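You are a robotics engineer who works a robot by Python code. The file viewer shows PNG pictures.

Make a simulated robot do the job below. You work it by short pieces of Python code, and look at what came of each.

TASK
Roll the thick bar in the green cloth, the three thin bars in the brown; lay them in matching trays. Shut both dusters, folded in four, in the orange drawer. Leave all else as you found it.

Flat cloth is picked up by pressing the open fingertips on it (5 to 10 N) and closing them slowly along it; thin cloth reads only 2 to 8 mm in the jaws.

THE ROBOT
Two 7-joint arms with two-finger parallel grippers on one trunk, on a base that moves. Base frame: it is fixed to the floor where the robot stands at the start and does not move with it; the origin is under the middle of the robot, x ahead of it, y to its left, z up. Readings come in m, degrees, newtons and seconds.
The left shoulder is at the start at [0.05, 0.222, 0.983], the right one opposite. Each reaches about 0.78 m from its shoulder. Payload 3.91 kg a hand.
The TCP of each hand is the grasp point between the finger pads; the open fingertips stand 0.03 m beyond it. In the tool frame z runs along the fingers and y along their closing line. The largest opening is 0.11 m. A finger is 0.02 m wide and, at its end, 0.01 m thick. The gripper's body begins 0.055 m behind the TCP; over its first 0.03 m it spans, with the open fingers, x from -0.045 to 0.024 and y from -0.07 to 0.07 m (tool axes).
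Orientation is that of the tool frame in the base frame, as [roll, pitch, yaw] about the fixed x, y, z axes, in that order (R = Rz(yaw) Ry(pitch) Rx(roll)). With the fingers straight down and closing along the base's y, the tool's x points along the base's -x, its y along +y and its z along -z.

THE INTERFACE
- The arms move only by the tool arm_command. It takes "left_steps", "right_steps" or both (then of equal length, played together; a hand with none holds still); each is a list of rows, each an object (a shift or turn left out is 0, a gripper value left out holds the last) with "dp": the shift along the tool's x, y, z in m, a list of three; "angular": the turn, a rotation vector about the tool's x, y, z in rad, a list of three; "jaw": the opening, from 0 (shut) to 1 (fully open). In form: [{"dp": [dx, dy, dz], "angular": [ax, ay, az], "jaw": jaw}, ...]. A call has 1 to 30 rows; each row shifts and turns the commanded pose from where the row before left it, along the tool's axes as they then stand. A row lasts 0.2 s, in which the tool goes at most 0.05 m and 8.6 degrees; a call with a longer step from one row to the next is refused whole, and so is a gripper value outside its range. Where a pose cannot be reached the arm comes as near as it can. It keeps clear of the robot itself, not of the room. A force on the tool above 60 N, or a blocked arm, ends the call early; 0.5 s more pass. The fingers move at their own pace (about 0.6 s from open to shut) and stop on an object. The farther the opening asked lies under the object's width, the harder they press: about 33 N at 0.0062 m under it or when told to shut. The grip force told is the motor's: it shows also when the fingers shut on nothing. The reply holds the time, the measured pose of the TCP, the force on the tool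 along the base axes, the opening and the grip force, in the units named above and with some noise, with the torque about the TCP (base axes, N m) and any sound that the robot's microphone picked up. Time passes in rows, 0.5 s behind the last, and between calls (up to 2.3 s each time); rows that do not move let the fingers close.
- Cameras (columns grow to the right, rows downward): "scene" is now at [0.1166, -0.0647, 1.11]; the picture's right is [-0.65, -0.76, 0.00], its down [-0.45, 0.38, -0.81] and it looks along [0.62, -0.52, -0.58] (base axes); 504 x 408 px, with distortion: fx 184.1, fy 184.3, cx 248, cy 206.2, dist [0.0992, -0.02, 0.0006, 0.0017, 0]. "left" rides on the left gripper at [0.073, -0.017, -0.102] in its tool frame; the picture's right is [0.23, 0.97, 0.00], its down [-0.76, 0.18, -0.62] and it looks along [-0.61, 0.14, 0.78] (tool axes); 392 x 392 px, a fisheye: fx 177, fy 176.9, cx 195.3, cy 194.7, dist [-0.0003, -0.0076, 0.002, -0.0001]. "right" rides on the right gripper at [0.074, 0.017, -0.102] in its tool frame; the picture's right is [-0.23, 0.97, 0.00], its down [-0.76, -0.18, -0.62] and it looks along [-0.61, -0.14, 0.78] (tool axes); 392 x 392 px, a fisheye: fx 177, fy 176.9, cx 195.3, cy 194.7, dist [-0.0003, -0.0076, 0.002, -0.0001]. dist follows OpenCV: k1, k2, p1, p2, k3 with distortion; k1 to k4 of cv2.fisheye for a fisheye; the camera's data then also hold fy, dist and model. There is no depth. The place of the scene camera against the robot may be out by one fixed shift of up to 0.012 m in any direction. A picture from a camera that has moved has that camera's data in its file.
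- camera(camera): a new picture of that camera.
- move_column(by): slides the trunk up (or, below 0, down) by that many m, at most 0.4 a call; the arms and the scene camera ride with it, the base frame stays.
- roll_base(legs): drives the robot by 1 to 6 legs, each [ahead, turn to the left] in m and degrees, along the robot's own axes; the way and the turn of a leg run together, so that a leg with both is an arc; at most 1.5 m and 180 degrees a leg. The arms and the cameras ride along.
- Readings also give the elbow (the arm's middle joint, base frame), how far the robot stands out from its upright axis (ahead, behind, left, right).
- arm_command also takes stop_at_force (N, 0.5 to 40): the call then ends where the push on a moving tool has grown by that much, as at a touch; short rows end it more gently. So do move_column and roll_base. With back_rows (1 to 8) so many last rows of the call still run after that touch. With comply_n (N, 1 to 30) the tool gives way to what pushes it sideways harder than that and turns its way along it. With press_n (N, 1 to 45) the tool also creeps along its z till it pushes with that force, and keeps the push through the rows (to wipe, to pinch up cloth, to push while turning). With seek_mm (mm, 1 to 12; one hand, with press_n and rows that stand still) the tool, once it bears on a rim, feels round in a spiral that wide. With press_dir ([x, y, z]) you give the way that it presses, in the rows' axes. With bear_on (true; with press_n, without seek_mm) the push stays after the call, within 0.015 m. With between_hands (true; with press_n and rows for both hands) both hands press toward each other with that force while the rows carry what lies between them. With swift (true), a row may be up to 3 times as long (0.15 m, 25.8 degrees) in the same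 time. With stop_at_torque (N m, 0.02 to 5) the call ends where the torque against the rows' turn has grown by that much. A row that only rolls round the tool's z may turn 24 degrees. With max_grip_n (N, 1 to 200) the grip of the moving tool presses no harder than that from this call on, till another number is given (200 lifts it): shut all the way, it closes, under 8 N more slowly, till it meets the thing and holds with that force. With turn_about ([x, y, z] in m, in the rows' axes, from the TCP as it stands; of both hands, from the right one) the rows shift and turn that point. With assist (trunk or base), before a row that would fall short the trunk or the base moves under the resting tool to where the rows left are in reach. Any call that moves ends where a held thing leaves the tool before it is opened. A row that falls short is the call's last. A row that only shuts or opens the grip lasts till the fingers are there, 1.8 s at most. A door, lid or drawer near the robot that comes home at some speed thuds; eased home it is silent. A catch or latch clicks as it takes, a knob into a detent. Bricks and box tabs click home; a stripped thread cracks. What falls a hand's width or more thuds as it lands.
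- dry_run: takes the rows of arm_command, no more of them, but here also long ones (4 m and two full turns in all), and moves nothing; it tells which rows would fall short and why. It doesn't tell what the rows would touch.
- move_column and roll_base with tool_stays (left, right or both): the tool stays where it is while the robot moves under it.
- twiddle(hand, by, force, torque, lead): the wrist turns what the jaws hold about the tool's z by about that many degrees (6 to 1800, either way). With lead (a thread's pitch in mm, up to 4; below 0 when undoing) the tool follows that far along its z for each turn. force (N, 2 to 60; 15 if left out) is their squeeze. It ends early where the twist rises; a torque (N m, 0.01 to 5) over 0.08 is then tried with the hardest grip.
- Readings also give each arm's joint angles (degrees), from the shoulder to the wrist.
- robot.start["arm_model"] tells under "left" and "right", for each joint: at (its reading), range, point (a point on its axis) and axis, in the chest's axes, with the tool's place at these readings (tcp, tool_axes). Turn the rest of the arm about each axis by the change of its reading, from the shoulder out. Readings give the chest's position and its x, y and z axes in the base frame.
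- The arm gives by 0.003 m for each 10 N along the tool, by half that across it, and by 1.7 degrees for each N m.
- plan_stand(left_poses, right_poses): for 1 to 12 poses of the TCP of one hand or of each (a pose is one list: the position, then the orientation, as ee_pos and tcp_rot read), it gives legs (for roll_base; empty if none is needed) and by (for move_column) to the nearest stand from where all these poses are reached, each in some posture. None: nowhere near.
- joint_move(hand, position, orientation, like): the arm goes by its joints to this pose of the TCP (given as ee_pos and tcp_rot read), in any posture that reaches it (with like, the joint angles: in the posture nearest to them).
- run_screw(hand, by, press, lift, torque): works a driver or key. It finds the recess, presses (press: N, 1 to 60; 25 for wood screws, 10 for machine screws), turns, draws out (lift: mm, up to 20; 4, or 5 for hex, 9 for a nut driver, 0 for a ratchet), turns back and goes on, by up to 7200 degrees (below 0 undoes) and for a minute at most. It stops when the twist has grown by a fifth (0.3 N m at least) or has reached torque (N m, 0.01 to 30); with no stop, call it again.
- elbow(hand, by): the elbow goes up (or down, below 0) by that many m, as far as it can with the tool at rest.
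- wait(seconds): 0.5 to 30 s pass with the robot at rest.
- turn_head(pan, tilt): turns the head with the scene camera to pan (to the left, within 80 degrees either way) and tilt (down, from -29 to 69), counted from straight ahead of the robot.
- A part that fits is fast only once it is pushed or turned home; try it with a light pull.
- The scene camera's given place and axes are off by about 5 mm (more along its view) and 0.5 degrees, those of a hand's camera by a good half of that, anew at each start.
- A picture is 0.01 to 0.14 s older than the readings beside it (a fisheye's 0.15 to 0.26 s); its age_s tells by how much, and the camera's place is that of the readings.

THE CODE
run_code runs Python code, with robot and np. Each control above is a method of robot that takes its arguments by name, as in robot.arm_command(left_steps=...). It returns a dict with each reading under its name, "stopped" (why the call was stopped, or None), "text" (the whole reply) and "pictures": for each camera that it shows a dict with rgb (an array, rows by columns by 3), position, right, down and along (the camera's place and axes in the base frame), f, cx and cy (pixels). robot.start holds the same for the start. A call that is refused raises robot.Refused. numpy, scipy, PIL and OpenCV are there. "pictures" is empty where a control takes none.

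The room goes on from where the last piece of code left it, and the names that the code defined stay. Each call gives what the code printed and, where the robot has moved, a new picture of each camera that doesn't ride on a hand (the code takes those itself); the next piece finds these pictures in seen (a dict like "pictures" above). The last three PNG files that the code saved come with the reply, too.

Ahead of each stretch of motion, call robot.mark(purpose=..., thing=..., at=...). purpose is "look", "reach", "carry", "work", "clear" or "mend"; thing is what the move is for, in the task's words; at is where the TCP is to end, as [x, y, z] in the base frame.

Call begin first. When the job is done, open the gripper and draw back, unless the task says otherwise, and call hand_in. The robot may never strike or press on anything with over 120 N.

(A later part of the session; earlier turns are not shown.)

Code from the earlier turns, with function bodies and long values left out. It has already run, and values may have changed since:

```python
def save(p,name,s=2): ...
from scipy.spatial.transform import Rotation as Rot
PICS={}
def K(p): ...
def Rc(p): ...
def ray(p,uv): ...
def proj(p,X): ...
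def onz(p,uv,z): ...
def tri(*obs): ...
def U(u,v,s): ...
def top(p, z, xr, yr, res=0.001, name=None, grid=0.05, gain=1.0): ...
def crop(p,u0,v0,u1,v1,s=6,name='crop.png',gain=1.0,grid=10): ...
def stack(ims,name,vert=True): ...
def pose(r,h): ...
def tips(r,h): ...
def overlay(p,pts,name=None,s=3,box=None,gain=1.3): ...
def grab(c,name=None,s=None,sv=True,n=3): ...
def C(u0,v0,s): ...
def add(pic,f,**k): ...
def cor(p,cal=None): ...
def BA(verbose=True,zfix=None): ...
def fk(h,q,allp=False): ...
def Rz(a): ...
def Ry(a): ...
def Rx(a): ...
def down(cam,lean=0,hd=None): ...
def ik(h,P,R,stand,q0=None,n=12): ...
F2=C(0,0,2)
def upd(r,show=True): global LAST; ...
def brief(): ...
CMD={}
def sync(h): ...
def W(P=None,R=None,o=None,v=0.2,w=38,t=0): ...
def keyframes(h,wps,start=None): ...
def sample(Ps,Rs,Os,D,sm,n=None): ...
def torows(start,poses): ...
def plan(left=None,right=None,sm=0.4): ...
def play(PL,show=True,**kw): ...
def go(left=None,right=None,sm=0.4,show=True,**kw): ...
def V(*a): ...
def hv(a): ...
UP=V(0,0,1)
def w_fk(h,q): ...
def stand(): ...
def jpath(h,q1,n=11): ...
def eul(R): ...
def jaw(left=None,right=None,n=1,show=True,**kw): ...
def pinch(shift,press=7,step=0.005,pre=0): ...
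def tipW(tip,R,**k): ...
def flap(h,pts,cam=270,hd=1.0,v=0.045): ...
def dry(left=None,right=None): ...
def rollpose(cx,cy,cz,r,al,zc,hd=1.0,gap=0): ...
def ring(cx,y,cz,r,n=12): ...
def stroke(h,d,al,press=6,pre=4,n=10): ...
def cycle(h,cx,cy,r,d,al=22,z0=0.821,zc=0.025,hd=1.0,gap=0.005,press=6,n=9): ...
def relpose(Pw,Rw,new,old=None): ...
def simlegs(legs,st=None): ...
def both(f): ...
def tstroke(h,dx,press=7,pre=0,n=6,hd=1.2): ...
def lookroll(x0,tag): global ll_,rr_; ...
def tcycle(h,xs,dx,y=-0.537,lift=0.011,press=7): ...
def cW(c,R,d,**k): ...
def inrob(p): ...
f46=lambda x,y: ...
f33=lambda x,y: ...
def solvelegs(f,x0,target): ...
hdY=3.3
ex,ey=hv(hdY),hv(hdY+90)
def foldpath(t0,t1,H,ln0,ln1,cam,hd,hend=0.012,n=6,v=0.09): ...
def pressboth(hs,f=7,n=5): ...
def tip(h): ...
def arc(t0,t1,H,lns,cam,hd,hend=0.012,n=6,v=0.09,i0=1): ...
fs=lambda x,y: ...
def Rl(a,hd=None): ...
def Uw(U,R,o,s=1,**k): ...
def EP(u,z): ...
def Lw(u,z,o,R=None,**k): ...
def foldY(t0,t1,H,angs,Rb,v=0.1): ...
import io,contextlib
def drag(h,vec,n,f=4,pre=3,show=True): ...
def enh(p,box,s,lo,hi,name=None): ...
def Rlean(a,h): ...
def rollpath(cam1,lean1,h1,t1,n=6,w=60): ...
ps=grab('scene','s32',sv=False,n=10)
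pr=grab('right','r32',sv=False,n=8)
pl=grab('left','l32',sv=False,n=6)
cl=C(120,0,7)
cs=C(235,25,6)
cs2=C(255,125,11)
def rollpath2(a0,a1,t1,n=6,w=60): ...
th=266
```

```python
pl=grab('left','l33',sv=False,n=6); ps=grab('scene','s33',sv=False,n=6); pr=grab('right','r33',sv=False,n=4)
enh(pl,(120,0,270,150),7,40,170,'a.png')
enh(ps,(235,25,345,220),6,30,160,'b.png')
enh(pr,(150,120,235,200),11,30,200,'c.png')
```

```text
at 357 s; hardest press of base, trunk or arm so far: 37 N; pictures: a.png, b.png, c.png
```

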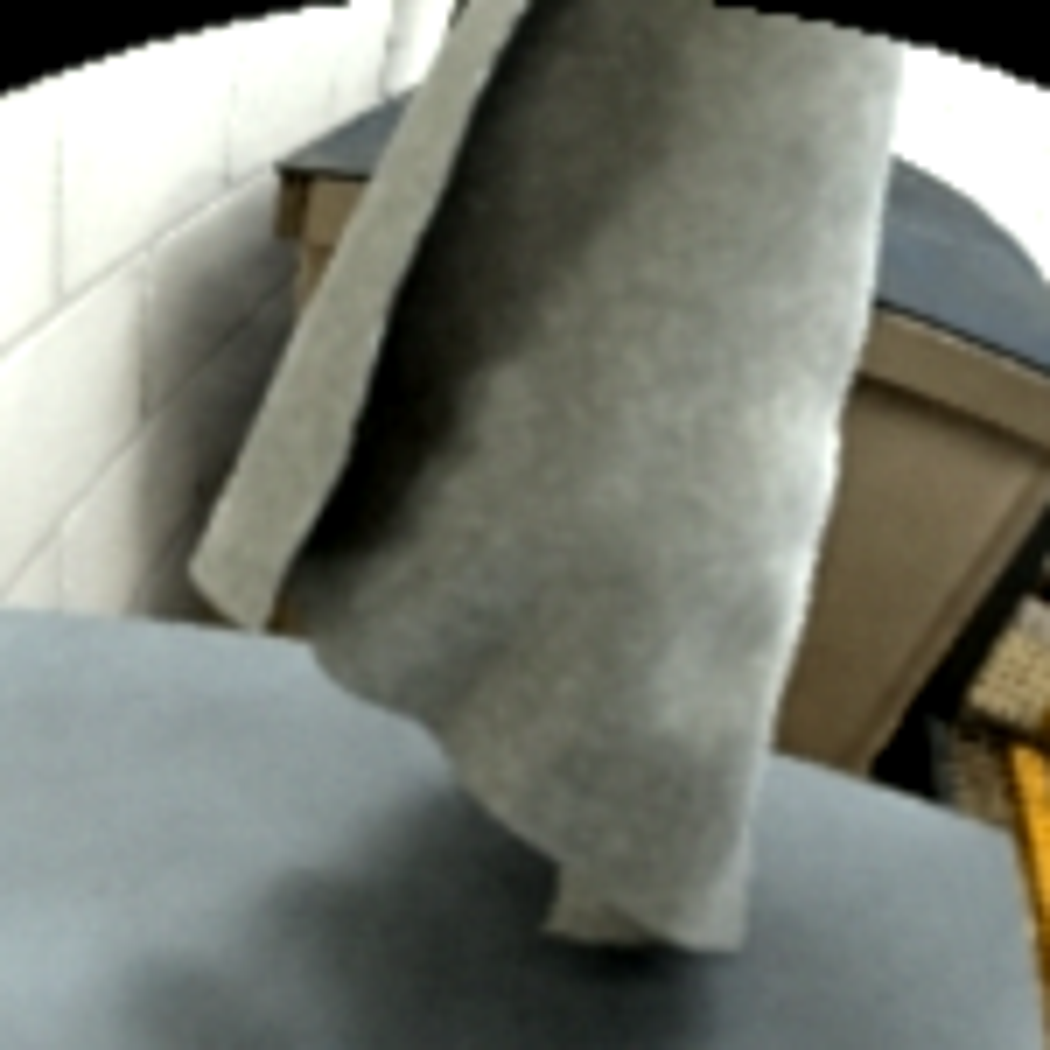

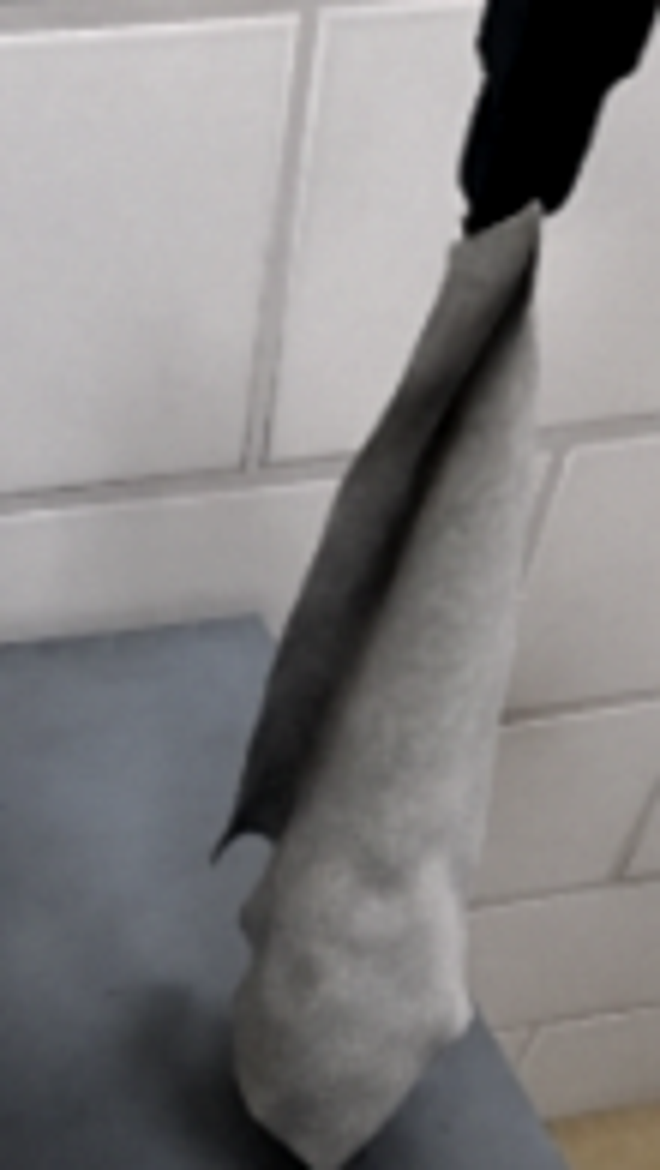

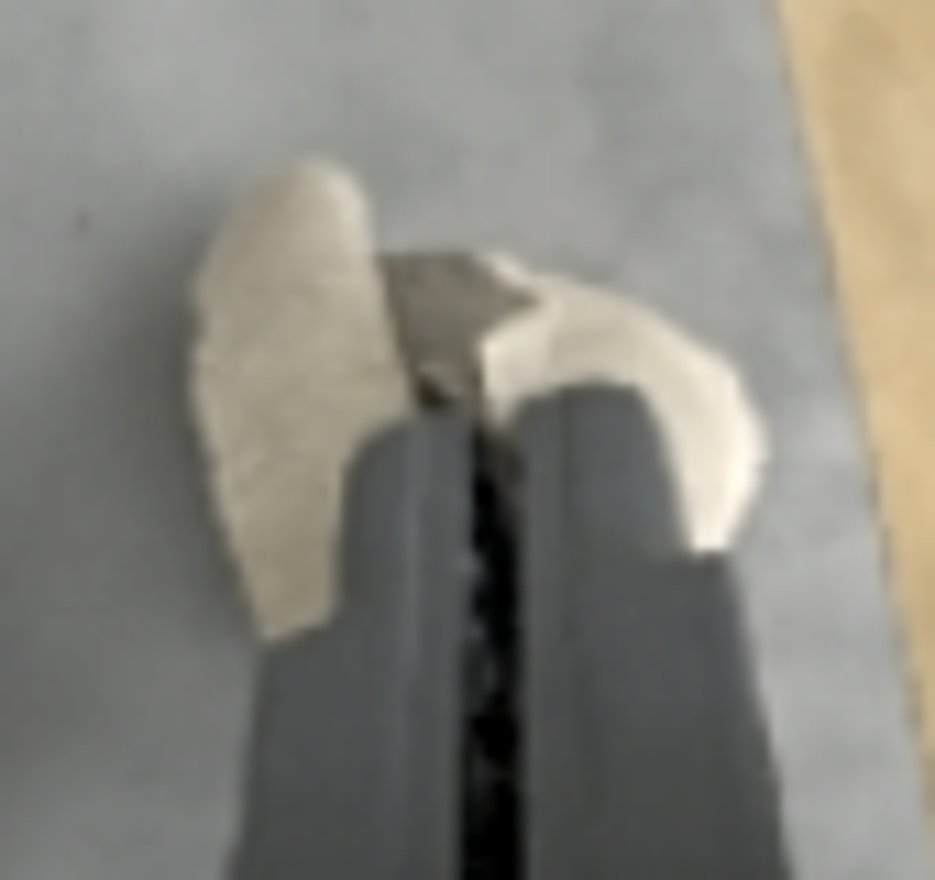

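```python
XA,e=tri((cor(pl),cl(260,632)),(cor(ps),cs(212,863))); print(XA,e)
XF,e=tri((cor(pl),cl(190,572)),(cor(ps),cs(240,828))); print(XF,e, np.degrees(np.arctan2(*(XA-XF)[1::-1])))
# edge higher up
for uv in[(300,545),(345,465),(385,325)]:
    best=None
    for t in np.linspace(0,1,81):
        pts=np.array([(212,863),(232,815),(250,760),(272,660),(300,590),(335,490)]); k=t*(len(pts)-1); i=min(int(k),len(pts)-2); q=cs(*(pts[i]+(pts[i+1]-pts[i])*(k-i)))
        X,e=tri((cor(pl),cl(*uv)),(cor(ps),q)); s=np.abs(e).sum()
        if best is None or s<best[0]: best=(round(s,1),round(t,2),X)
    print(uv,best)
```

```text
[ 0.7884 -0.838   0.9308] [array([-0.1, -0.3]), array([-0.1,  0.2])]
[ 0.8094 -0.8561  0.9307] [array([-0.3, -0.6]), array([-0.1,  0.4])] 139.34620657438884
(300, 545) (np.float64(0.4), np.float64(0.1), array([ 0.7824, -0.8395,  0.9504]))
(345, 465) (np.float64(0.4), np.float64(0.2), array([ 0.7765, -0.8406,  0.9681]))
(385, 325) (np.float64(0.4), np.float64(0.39), array([ 0.7744, -0.8439,  0.995 ]))
at 357 s; hardest press of base, trunk or arm so far: 37 N; pictures: none, as the robot has not moved
```

```python
RG=Rz(33)@Rl(-78)@down(270,0,hdY); dG=RG[:,2]; print(dG)
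TG=V(0.7995,-0.851,0.938)
wl=[tipW(TG-dG*0.06,RG,o=0.03,v=0.12),tipW(TG-dG*0.035,RG,v=0.06)]
buf=io.StringIO()
with contextlib.redirect_stdout(buf): dry(left=wl+[tipW(TG,RG)])
print(buf.getvalue())
if 'every row' in buf.getvalue():
    robot.mark(purpose='reach',thing='white duster, second corner',at=(TG-dG*0.03).tolist())
    go(left=wl)
    pl=grab('left','l34',sv=False,n=4); ps=grab('scene','s34',sv=False,n=4)
    overlay(cor(pl),[XA,XF,TG],'a.png',6,(110,40,280,220),1.4)
    enh(ps,(215,115,325,225),8,30,160,'b.png')
```

```text
[ 0.5791 -0.7883 -0.2079]
every row is in reach

t 358.8 stopped: None base [0.2915, -0.7072, 3.3] chest 1.1821
  left [0.7631, -0.7997, 0.9492] [-179.7, -77.6, -54.0] F [-3.0, -0.3, -2.8] open 0.0295 grip 0.0 q [86, 13, -124, 99, -38, -37, -49] elb [0.621, -0.414, 1.152]
  right [0.7433, -0.8813, 1.202] [170.9, -23.0, 6.0] F [-0.8, 2.0, 2.8] open 0.0019 grip 32.9 q [126, 46, -95, 110, 96, -98, -119] elb [0.55, -1.115, 1.31]
  >> left joints allow a turn about the tool's z of: [150.0, -310.0]
  >> hardest press of base, trunk or arm so far: 37 N
  >> stops so far: 1
at 359 s; hardest press of base, trunk or arm so far: 37 N; pictures: scene, a.png, b.png
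```

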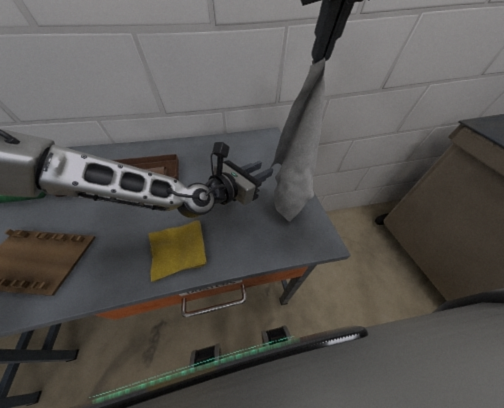

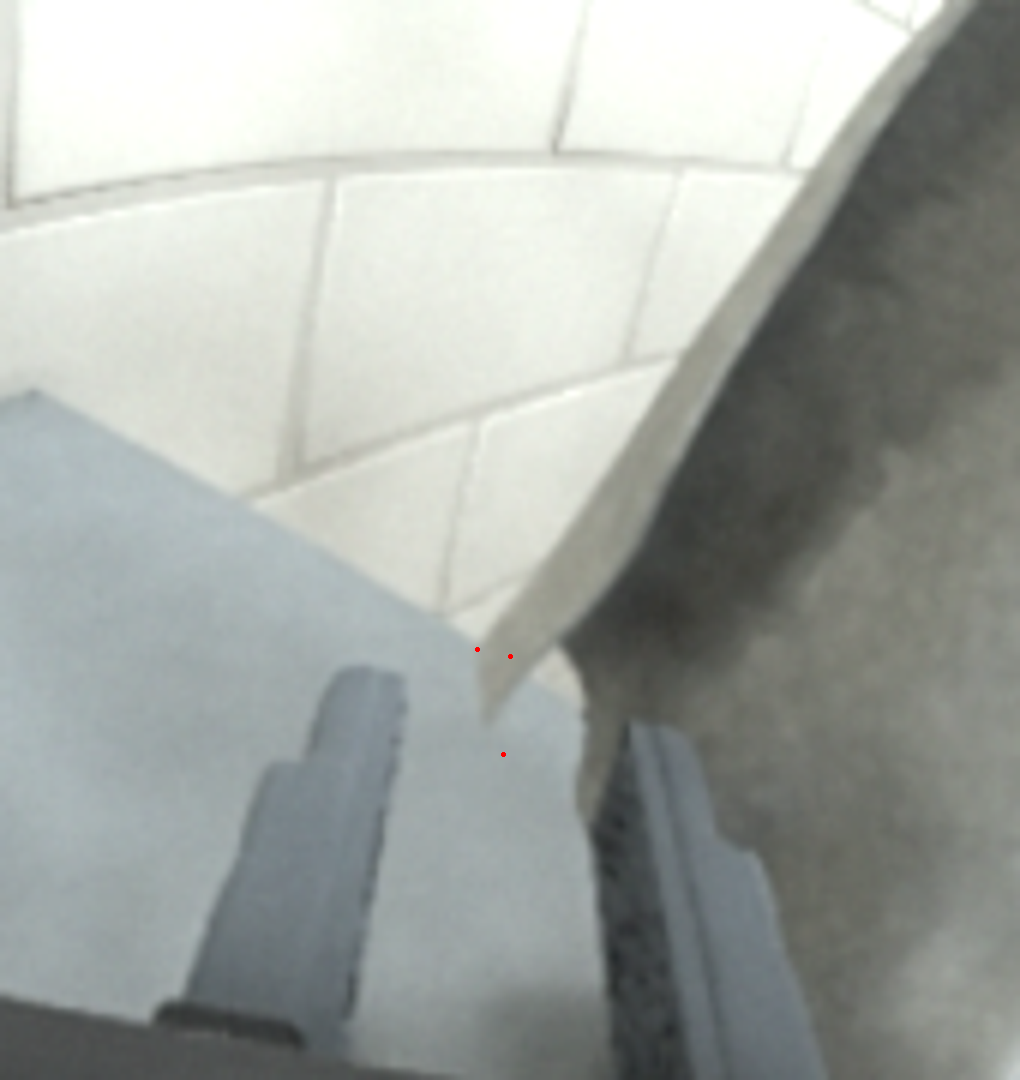

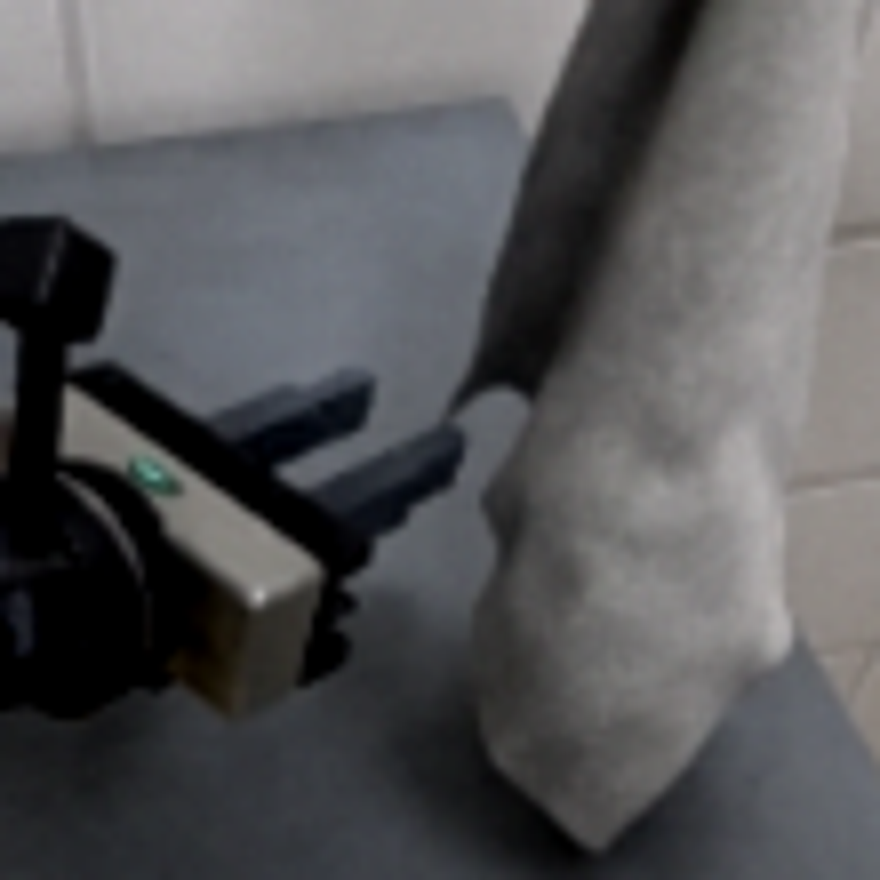

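```python
c4=C(110,40,6); c5=C(215,115,8)
XA2,e=tri((cor(pl),c4(487,722)),(cor(ps),c5(449,420)),(cor(PICS['l33']),cl(260,632))); print(XA2,e)
XA3,e=tri((cor(pl),c4(487,722)),(cor(ps),c5(449,420))); print(XA3,e)
XF2,e=tri((cor(pl),c4(477,650)),(cor(ps),c5(480,388))); print(XF2,e)
```

```text
[ 0.7915 -0.8401  0.9314] [array([1.8, 2.4]), array([-0.3,  0.3]), array([-1.8, -1.9])]
[ 0.7951 -0.8421  0.93  ] [array([0. , 0.6]), array([ 0.1, -0.2])]
[ 0.8096 -0.8565  0.9299] [array([0. , 0.3]), array([ 0. , -0.1])]
at 359 s; hardest press of base, trunk or arm so far: 37 N; pictures: none, as the robot has not moved
```

```python
TG=V(0.8045,-0.854,0.9375)
go(left=[tipW(TG,RG,o=0.022,v=0.05),tipW(TG,RG,o=0.0,t=0.7)],sm=0.2)
pl=grab('left','l35',sv=False,n=3); ps=grab('scene','s35',sv=False,n=3)
crop(pl,110,40,280,220,6,'a.png',1.4,0)
enh(ps,(215,115,325,225),8,30,160,'b.png')
```

```text
t 361.5 stopped: None base [0.2915, -0.7072, 3.3] chest 1.1821
  left [0.7879, -0.8302, 0.9408] [-179.9, -77.7, -53.8] F [-3.0, 0.4, -2.2] open 0.0019 grip 33.4 q [84, 8, -122, 89, -38, -33, -48] elb [0.625, -0.444, 1.138]
  right [0.7433, -0.8812, 1.202] [170.9, -23.0, 6.0] F [-0.8, 2.9, 1.6] open 0.0019 grip 33.1 q [126, 46, -95, 110, 96, -98, -119] elb [0.55, -1.115, 1.31]
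  >> left joints allow a turn about the tool's z of: [150.0, -290.0]
  >> hardest press of base, trunk or arm so far: 37 N
  >> stops so far: 1
at 362 s; hardest press of base, trunk or arm so far: 37 N; pictures: scene, a.png, b.png
```

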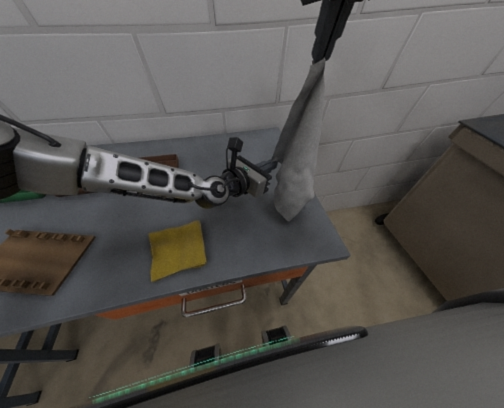

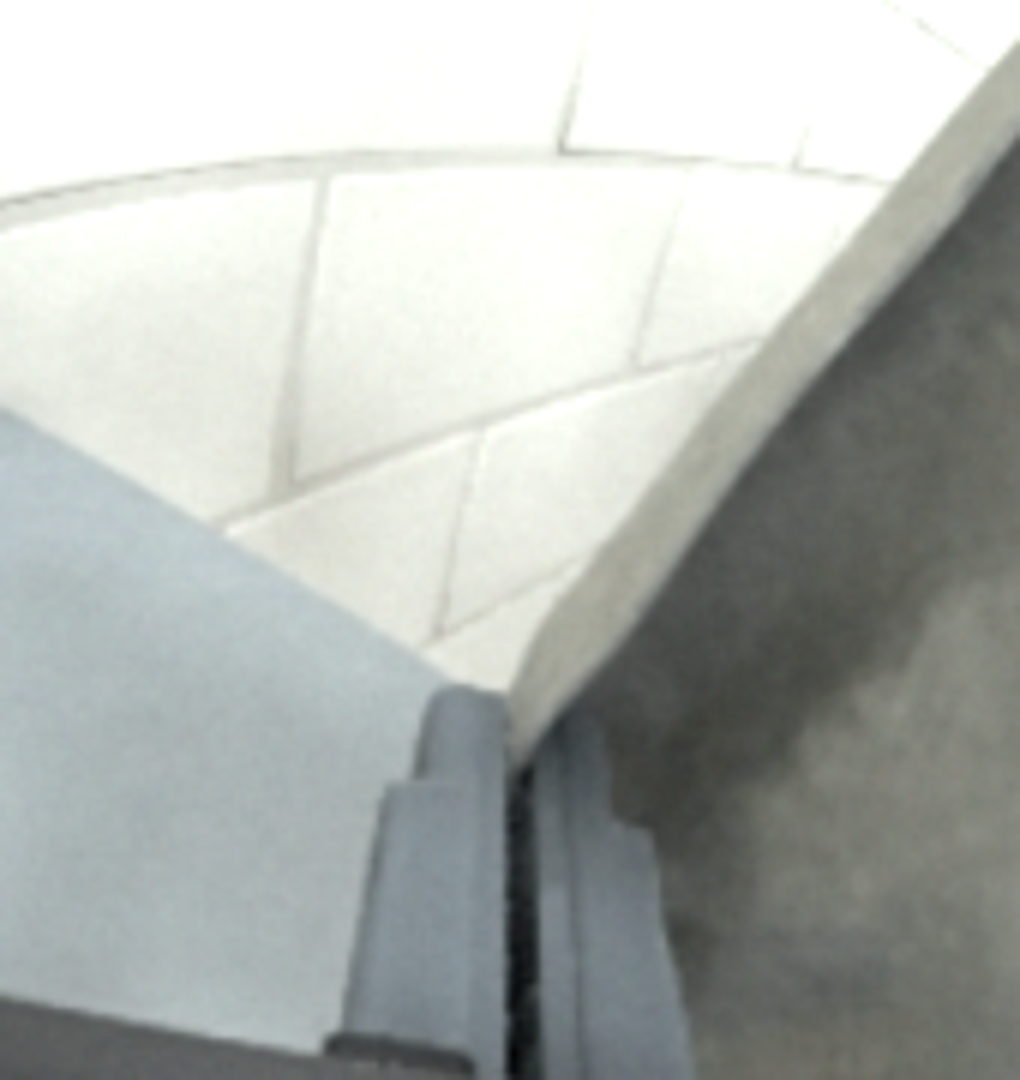

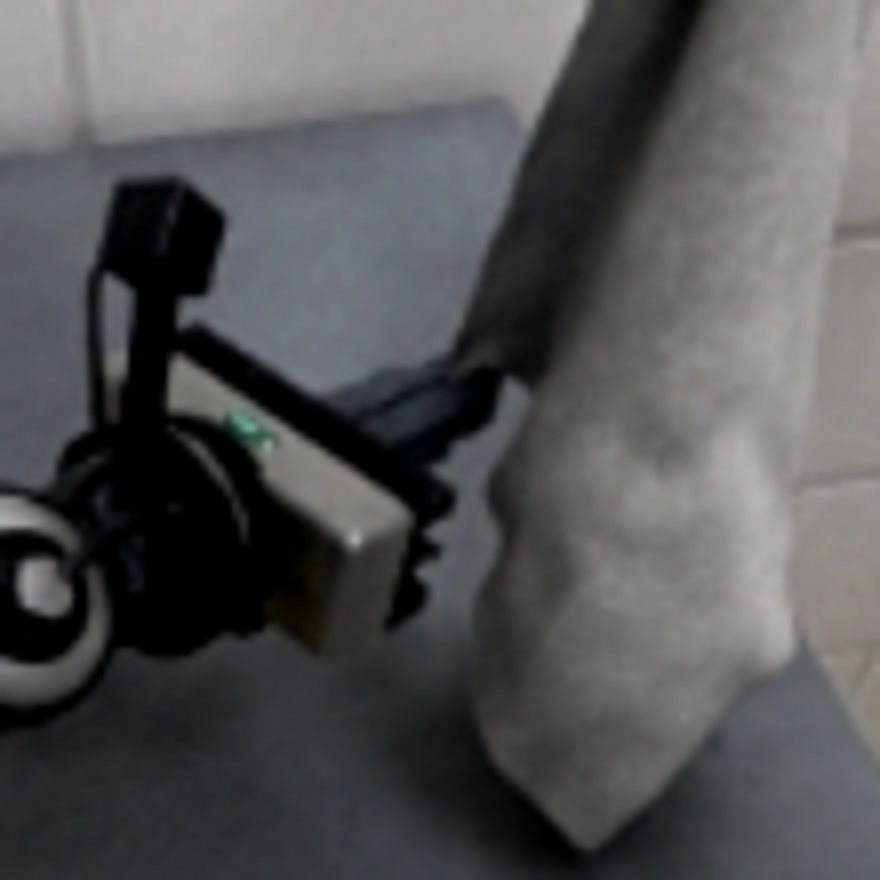

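```python
sync('left')
tR=tip('right'); tL=tip('left')
RS=down(270,15,hdY)
tR1=V(0.80,-0.945,1.135); tL1=tR1+ey*0.243
def spread(n=5):
    wl=[];wr=[]
    from scipy.spatial.transform import Slerp
    SR=Slerp([0,1],Rot.from_matrix([CMD['right'][1],RS]))
    SL=Slerp([0,0.4,1],Rot.from_matrix([CMD['left'][1],Rl(-55)@down(270,0,hdY+5),RS]))
    d0=(tL-tR); d1=(tL1-tR1); a=np.arccos(d0@d1/np.linalg.norm(d0)/np.linalg.norm(d1))
    for i in range(1,n+1):
        s=i/n; r=tR+(tR1-tR)*s
        d=np.sin((1-s)*a)*d0/np.linalg.norm(d0)+np.sin(s*a)*d1/np.linalg.norm(d1); d=d/np.linalg.norm(d)*(0.24 if i<n else 0.243)
        wr.append(tipW(r,SR(s).as_matrix(),v=0.12)); wl.append(tipW(r+d,SL(s).as_matrix(),v=0.12))
    return wl,wr
wl,wr=spread()
dry(left=wl,right=wr)
ext=lambda t,ln:(tipW(t+ey*0.243,down(270,ln,hdY)),tipW(t,down(270,ln,hdY)))
more=[ext(V(0.84,-0.945,1.08),12),ext(V(0.70,-0.95,0.98),0),ext(V(0.60,-0.955,0.93),-10),ext(V(0.70,-0.95,0.92),0),ext(V(0.78,-0.945,0.84),0)]
dry(left=wl+[m[0] for m in more],right=wr+[m[1] for m in more])
for w_ in wl: print(w_['P'].round(3))
```

```text
every row is in reach
every row is in reach
[ 0.795 -0.774  0.966]
[ 0.801 -0.729  0.998]
[ 0.795 -0.702  1.047]
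[ 0.787 -0.694  1.104]
[ 0.778 -0.703  1.164]
at 362 s; hardest press of base, trunk or arm so far: 37 N; pictures: scene
```

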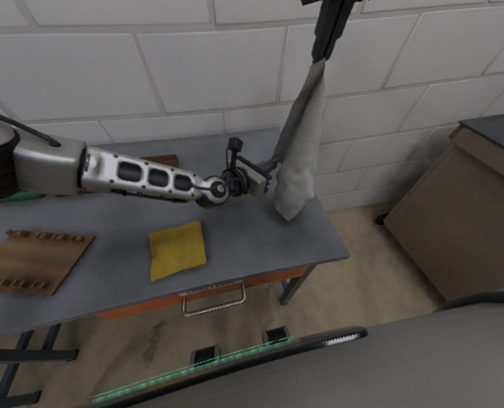

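```python
robot.mark(purpose='work',thing='white duster, spread it',at=wl[-1]['P'].tolist())
go(left=wl,right=wr,sm=0.5)
```

```text
t 365.4 stopped: None base [0.2915, -0.7072, 3.3] chest 1.1824
  left [0.7781, -0.7027, 1.164] [-164.9, -0.1, -86.5] F [1.6, 1.0, 0.2] open 0.0019 grip 32.6 q [128, 5, -111, 77, -63, 78, -25] elb [0.571, -0.464, 1.361]
  right [0.792, -0.9449, 1.161] [-165.2, 0.0, -86.7] F [0.7, 0.9, 1.9] open 0.0022 grip 32.7 q [121, 53, -101, 97, 100, -91, -47] elb [0.54, -1.142, 1.279]
  >> left joints allow a turn about the tool's z of: [150.0, -220.0]
  >> right joints allow a turn about the tool's z of: [220.0, -120.0]
  >> hardest press of base, trunk or arm so far: 37 N
  >> stops so far: 1
at 366 s; hardest press of base, trunk or arm so far: 37 N; pictures: scene
```

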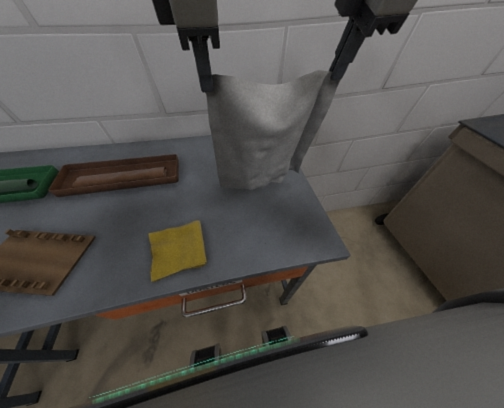

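```python
pl=grab('left','l36',n=3); ps=grab('scene','s36',sv=False,n=4); pr=grab('right','r36',n=3)
enh(ps,(180,30,370,230),6,30,170,'b.png')
```

```text
at 369 s; hardest press of base, trunk or arm so far: 37 N; pictures: l36.png, r36.png, b.png
```

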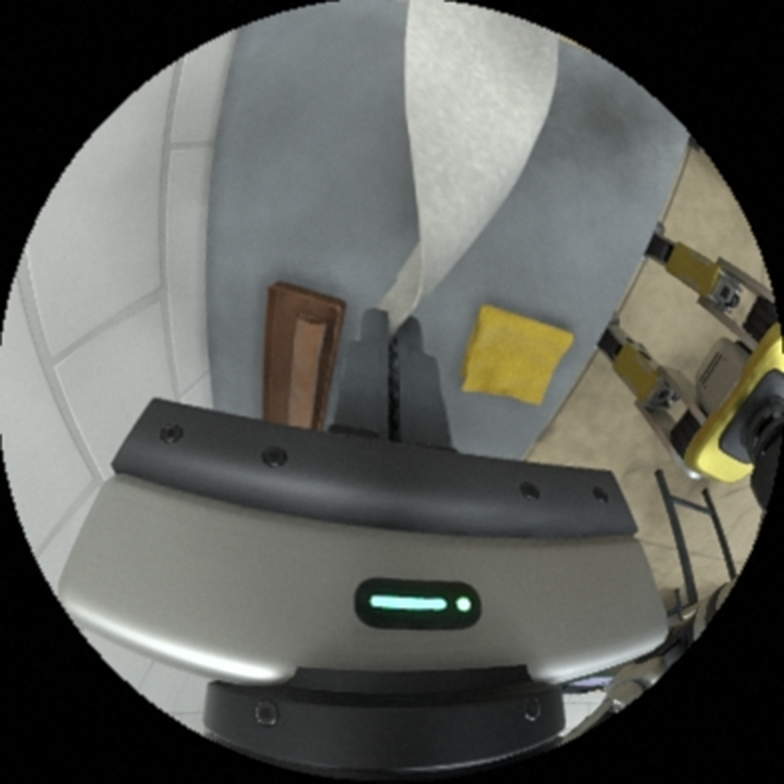

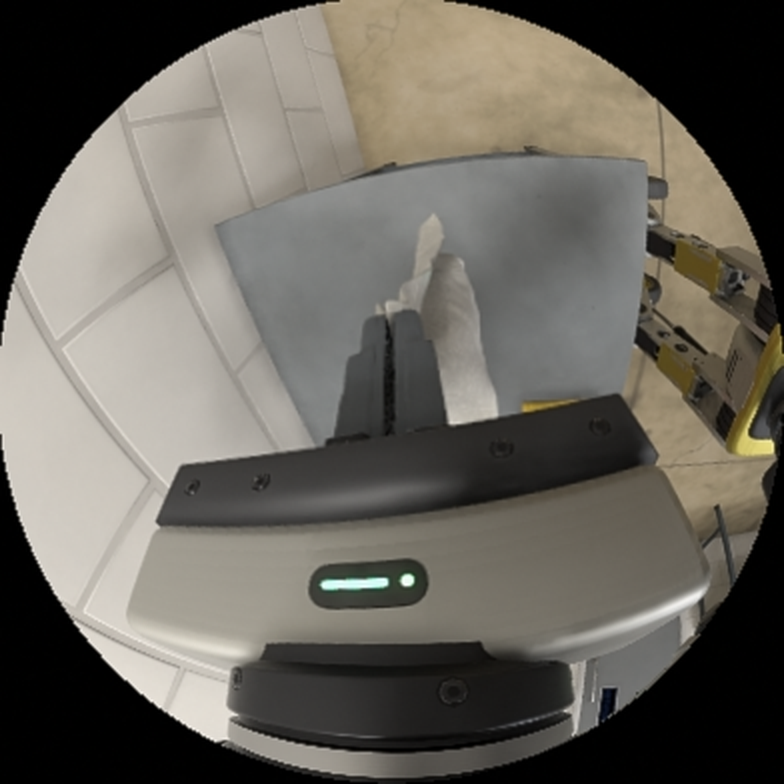

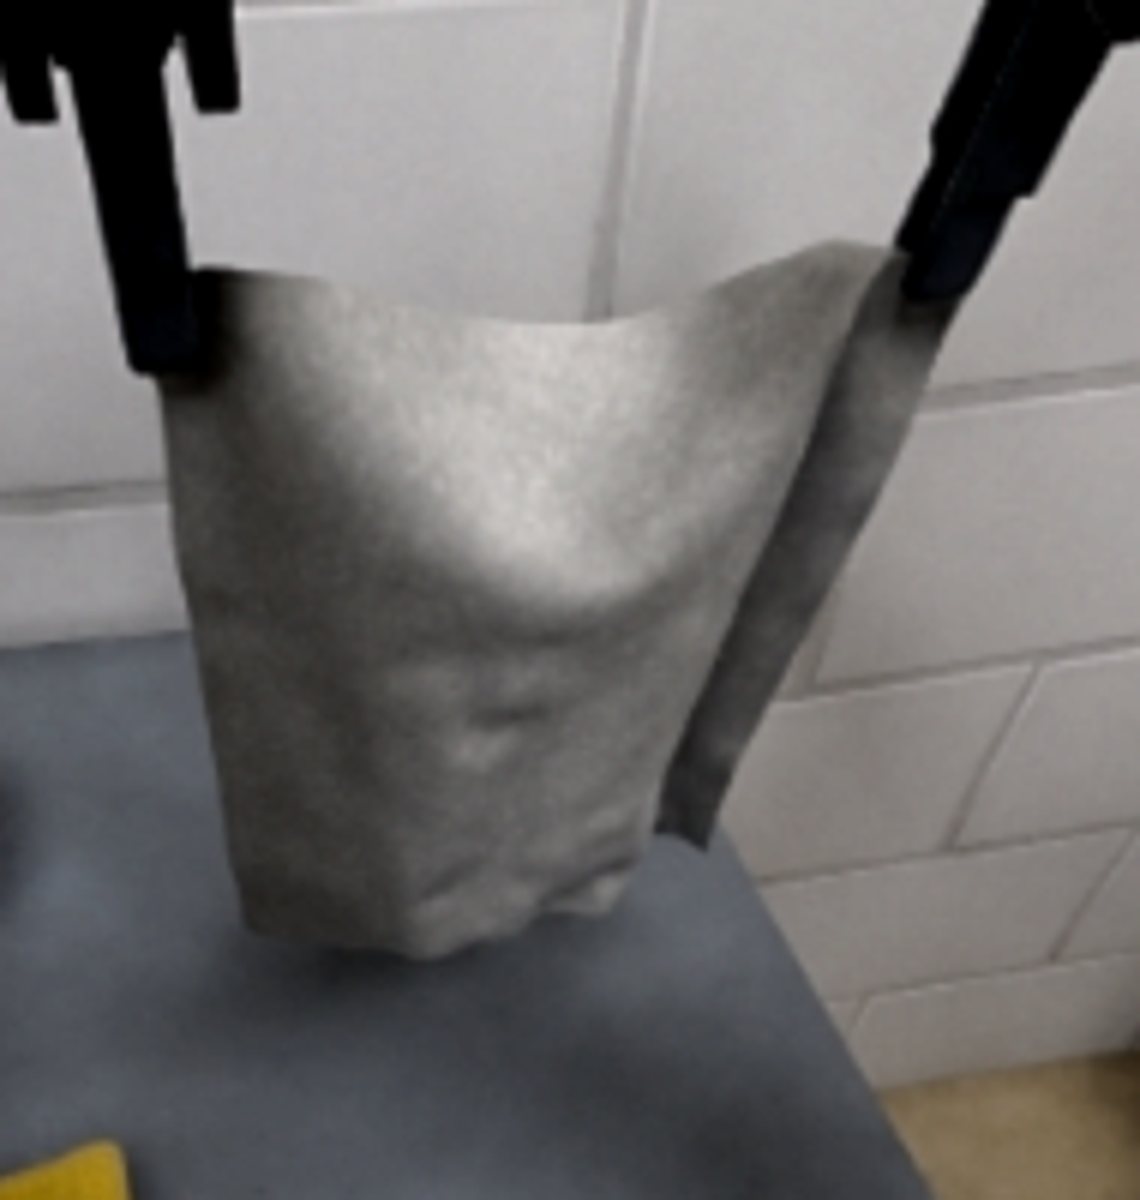

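```python
cs=C(180,30,6); pS=cor(ps)
def onx(p,uvs,x0,n=None):
    n=ex if n is None else n
    d=ray(p,uvs); t=((x0-p['position'])@n)/(d@n); return p['position']+d*t[:,None]
tl,tr=tip('left'),tip('right')
print(tl,tr)
E1=onx(pS,[cs(*q) for q in[(195,268),(300,275),(420,308),(560,323),(680,300),(780,262),(840,240),(900,252)]],tl); print(E1, np.linalg.norm(np.diff(E1,axis=0),axis=1).sum())
print('D',tri((pS,cs(707,850)),(cor(pr),F2(433,212))))
print(onx(pS,[cs(245,930),cs(430,958),cs(610,912)],tl))
# top edge by scene+left
for uv in[(422,275),(415,200),(406,110),(407,20)]:
    best=None
    pts=np.array([(195,268),(300,275),(420,308),(560,323),(680,300),(780,262),(840,240)])
    for t in np.linspace(0,1,121):
        k=t*(len(pts)-1); i=min(int(k),len(pts)-2); q=cs(*(pts[i]+(pts[i+1]-pts[i])*(k-i)))
        X,e=tri((cor(pl),F2(*uv)),(pS,q)); s=np.abs(e).sum()
        if best is None or s<best[0]: best=(round(s,1),round(t,2),X)
    print(uv,best)
```

```text
[ 0.786  -0.7024  1.135 ] [ 0.8   -0.945  1.135]
[[ 0.7868 -0.7157  1.1518]
 [ 0.7885 -0.745   1.1484]
 [ 0.7905 -0.7802  1.138 ]
 [ 0.793  -0.8244  1.1305]
 [ 0.7952 -0.8624  1.133 ]
 [ 0.797  -0.8926  1.1397]
 [ 0.798  -0.9105  1.1433]
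 [ 0.7992 -0.9317  1.1383]] 0.22048634841878925
D (array([ 0.824 , -0.9414,  0.8731]), [array([0.4, 0.3]), array([-0.3,  0.5])])
[[ 0.7857 -0.6969  0.8927]
 [ 0.7909 -0.7875  0.8526]
 [ 0.7964 -0.882   0.8655]]
(422, 275) (np.float64(0.5), np.float64(0.13), array([ 0.7798, -0.7388,  1.1518]))
(415, 200) (np.float64(0.9), np.float64(0.24), array([ 0.7916, -0.761 ,  1.1431]))
(406, 110) (np.float64(1.2), np.float64(0.37), array([ 0.8078, -0.7924,  1.1305]))
(407, 20) (np.float64(0.9), np.float64(0.52), array([ 0.8231, -0.8362,  1.1195]))
at 369 s; hardest press of base, trunk or arm so far: 37 N; pictures: none, as the robot has not moved
```

```python
hdW=2.7; exW=hv(hdW); eyW=hv(hdW+90)
def both(x,z,ln,S=0.261,v=0.1,**k):
    c=V(0.75,-0.8375,0)+exW*(x-0.75)+UP*z; R=down(270,ln,hdW)
    return tipW(c+eyW*S/2,R,v=v,**k),tipW(c-eyW*S/2,R,v=v,**k)
def go2(L,**k): return go(left=[a for a,b in L],right=[b for a,b in L],**k)
def dry2(L): dry(left=[a for a,b in L],right=[b for a,b in L])
L1=[both(0.85,1.125,18,v=0.07),both(0.872,1.098,20,v=0.05)]
L2=[both(0.80,1.06,20),both(0.72,1.005,16),both(0.645,0.945,10),both(0.58,0.888,5,v=0.07)]
dry2(L1+L2)
robot.mark(purpose='work',thing='white duster, lay it out',at=L2[-1][1]['P'].tolist())
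go2(L1,sm=0.6)
pl=grab('left','l37',n=2); ps=grab('scene','s37',sv=False,n=3); pr=grab('right','r37',n=2)
enh(ps,(180,40,370,220),6,30,170,'b.png')
```

```text
every row is in reach
t 371.7 stopped: None base [0.2915, -0.7072, 3.3] chest 1.1819
  left [0.8555, -0.7015, 1.1258] [-160.1, -0.1, -87.1] F [2.1, 1.0, -1.0] open 0.0019 grip 32.9 q [119, -1, -115, 62, -69, 73, -33] elb [0.597, -0.491, 1.319]
  right [0.8673, -0.9627, 1.1221] [-160.3, 0.0, -87.1] F [-1.6, 1.5, 2.2] open 0.0022 grip 32.4 q [114, 48, -103, 84, 94, -80, -55] elb [0.565, -1.125, 1.263]
  >> left joints allow a turn about the tool's z of: [140.0, -220.0]
  >> right joints allow a turn about the tool's z of: [220.0, -110.0]
  >> hardest press of base, trunk or arm so far: 37 N
  >> stops so far: 1
at 372 s; hardest press of base, trunk or arm so far: 37 N; pictures: scene, l37.png, r37.png, b.png
```

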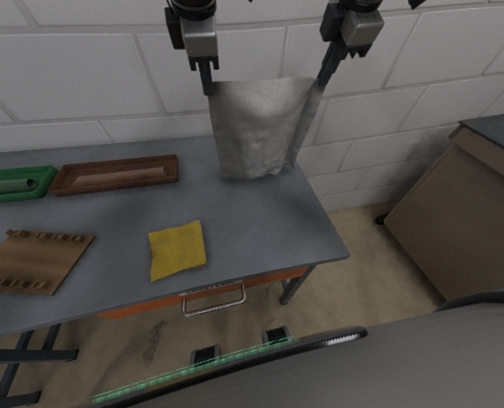

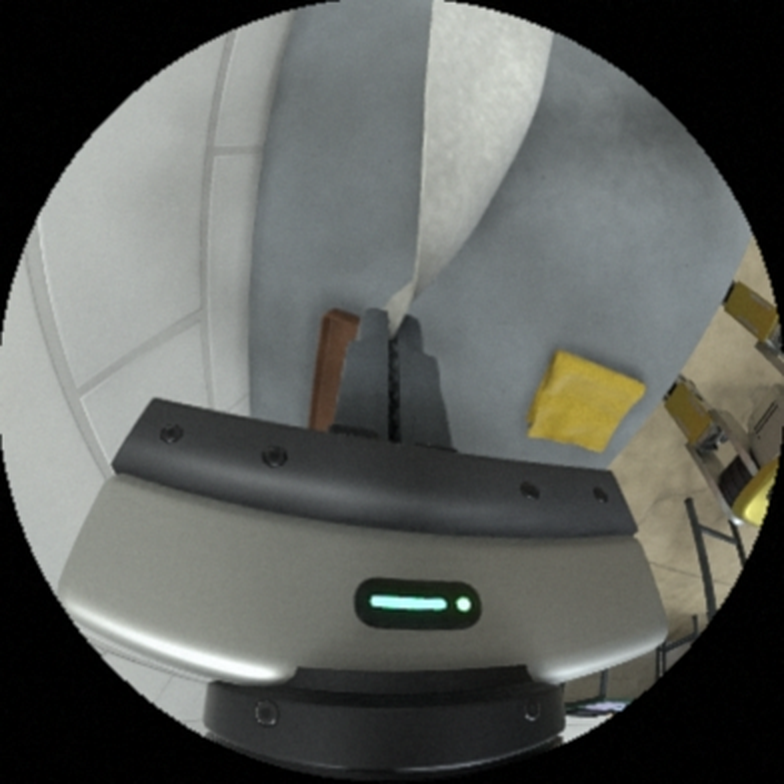

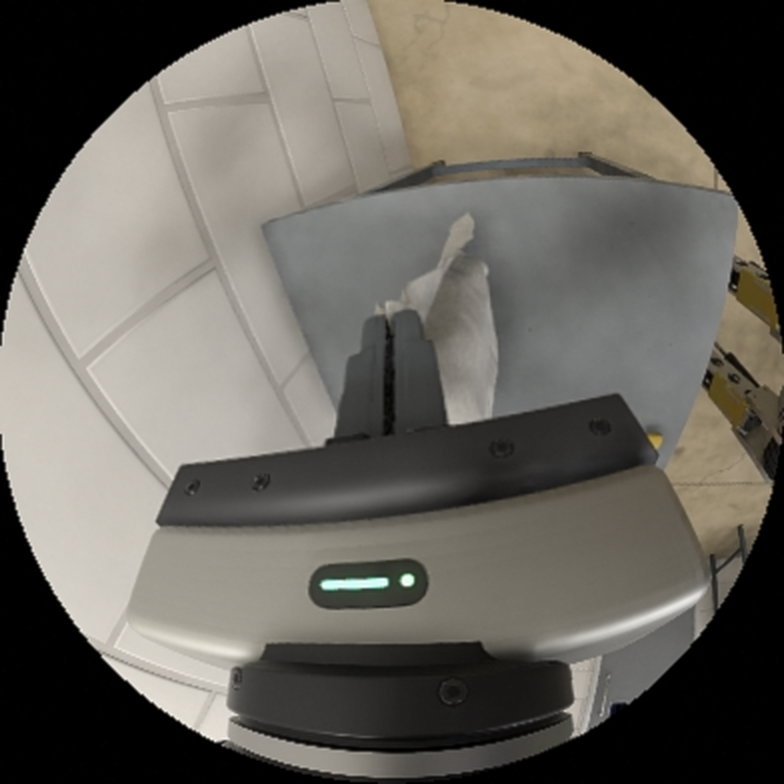

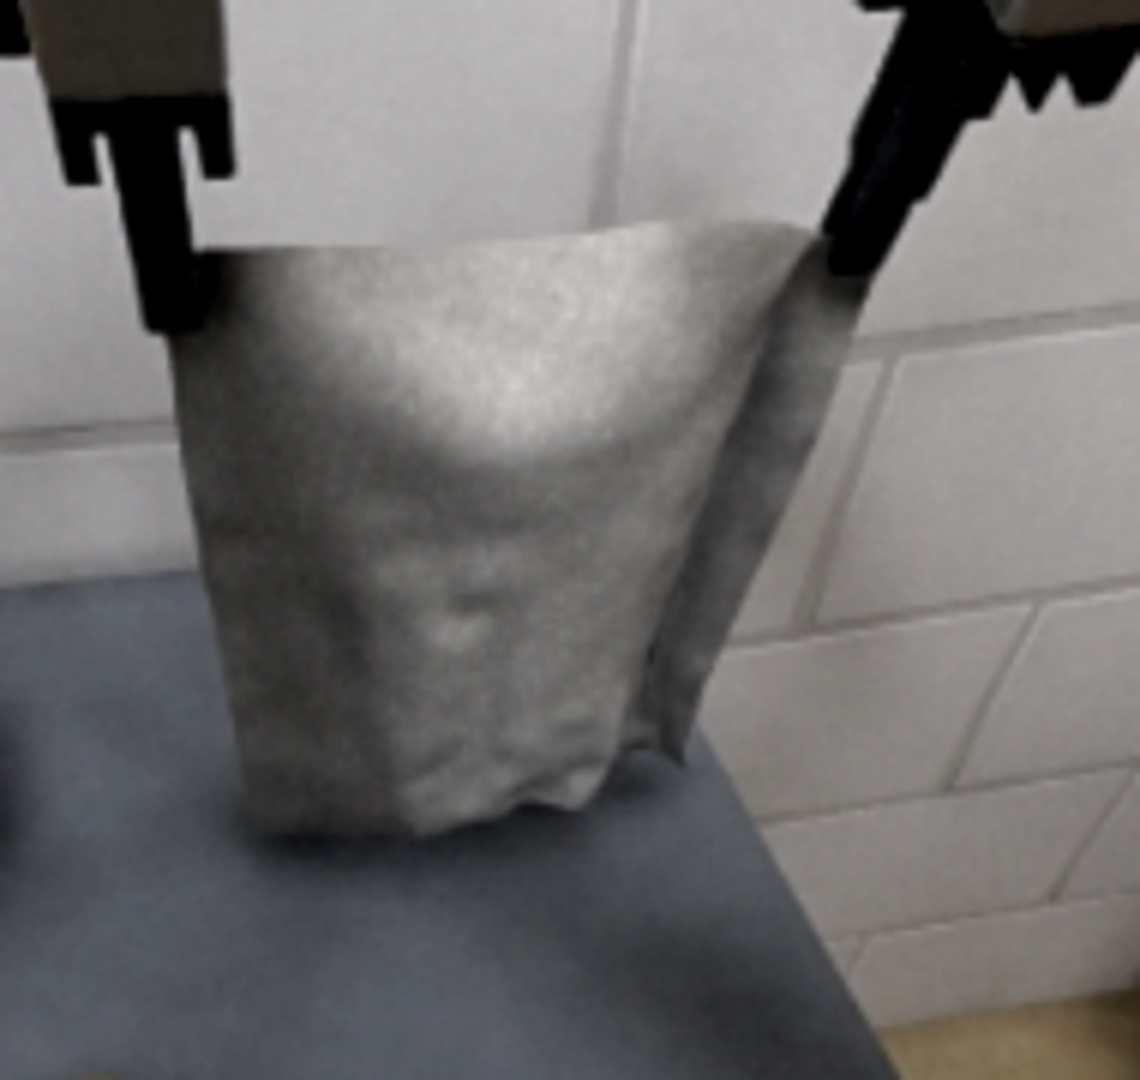

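```python
L2=[both(0.835,1.072,20,S=0.264),both(0.78,1.045,19,S=0.264),both(0.715,1.0,16,S=0.264),both(0.645,0.945,10,S=0.264),both(0.58,0.888,5,S=0.264,v=0.07)]
go2(L2,sm=0.5)
pl=grab('left','l38',n=2); ps=grab('scene','s38',sv=False,n=4); pr=grab('right','r38',sv=False,n=2)
enh(ps,(170,140,380,290),6,30,170,'b.png')
top(cor(ps),0.822,(0.54,0.92),(-1.02,-0.64),0.0005,'t.png',0.02,1.5)
```

```text
t 377.1 stopped: None base [0.2915, -0.7072, 3.3] chest 1.1832
  left [0.5711, -0.7141, 0.9175] [-175.1, 0.0, -87.3] F [2.0, 1.3, -0.8] open 0.0019 grip 33.1 q [117, -5, -125, 119, -86, 47, 26] elb [0.603, -0.512, 1.307]
  right [0.5822, -0.9773, 0.9157] [-175.4, 0.2, -87.1] F [1.2, 1.6, 2.1] open 0.0022 grip 33.0 q [97, 84, -118, 142, 69, -74, -29] elb [0.423, -1.218, 1.179]
  >> left joints allow a turn about the tool's z of: [190.0, -150.0]
  >> right joints allow a turn about the tool's z of: [200.0, -140.0]
  >> hardest press of base, trunk or arm so far: 37 N
  >> stops so far: 1
at 377 s; hardest press of base, trunk or arm so far: 37 N; pictures: scene, l38.png, b.png, t.png
```

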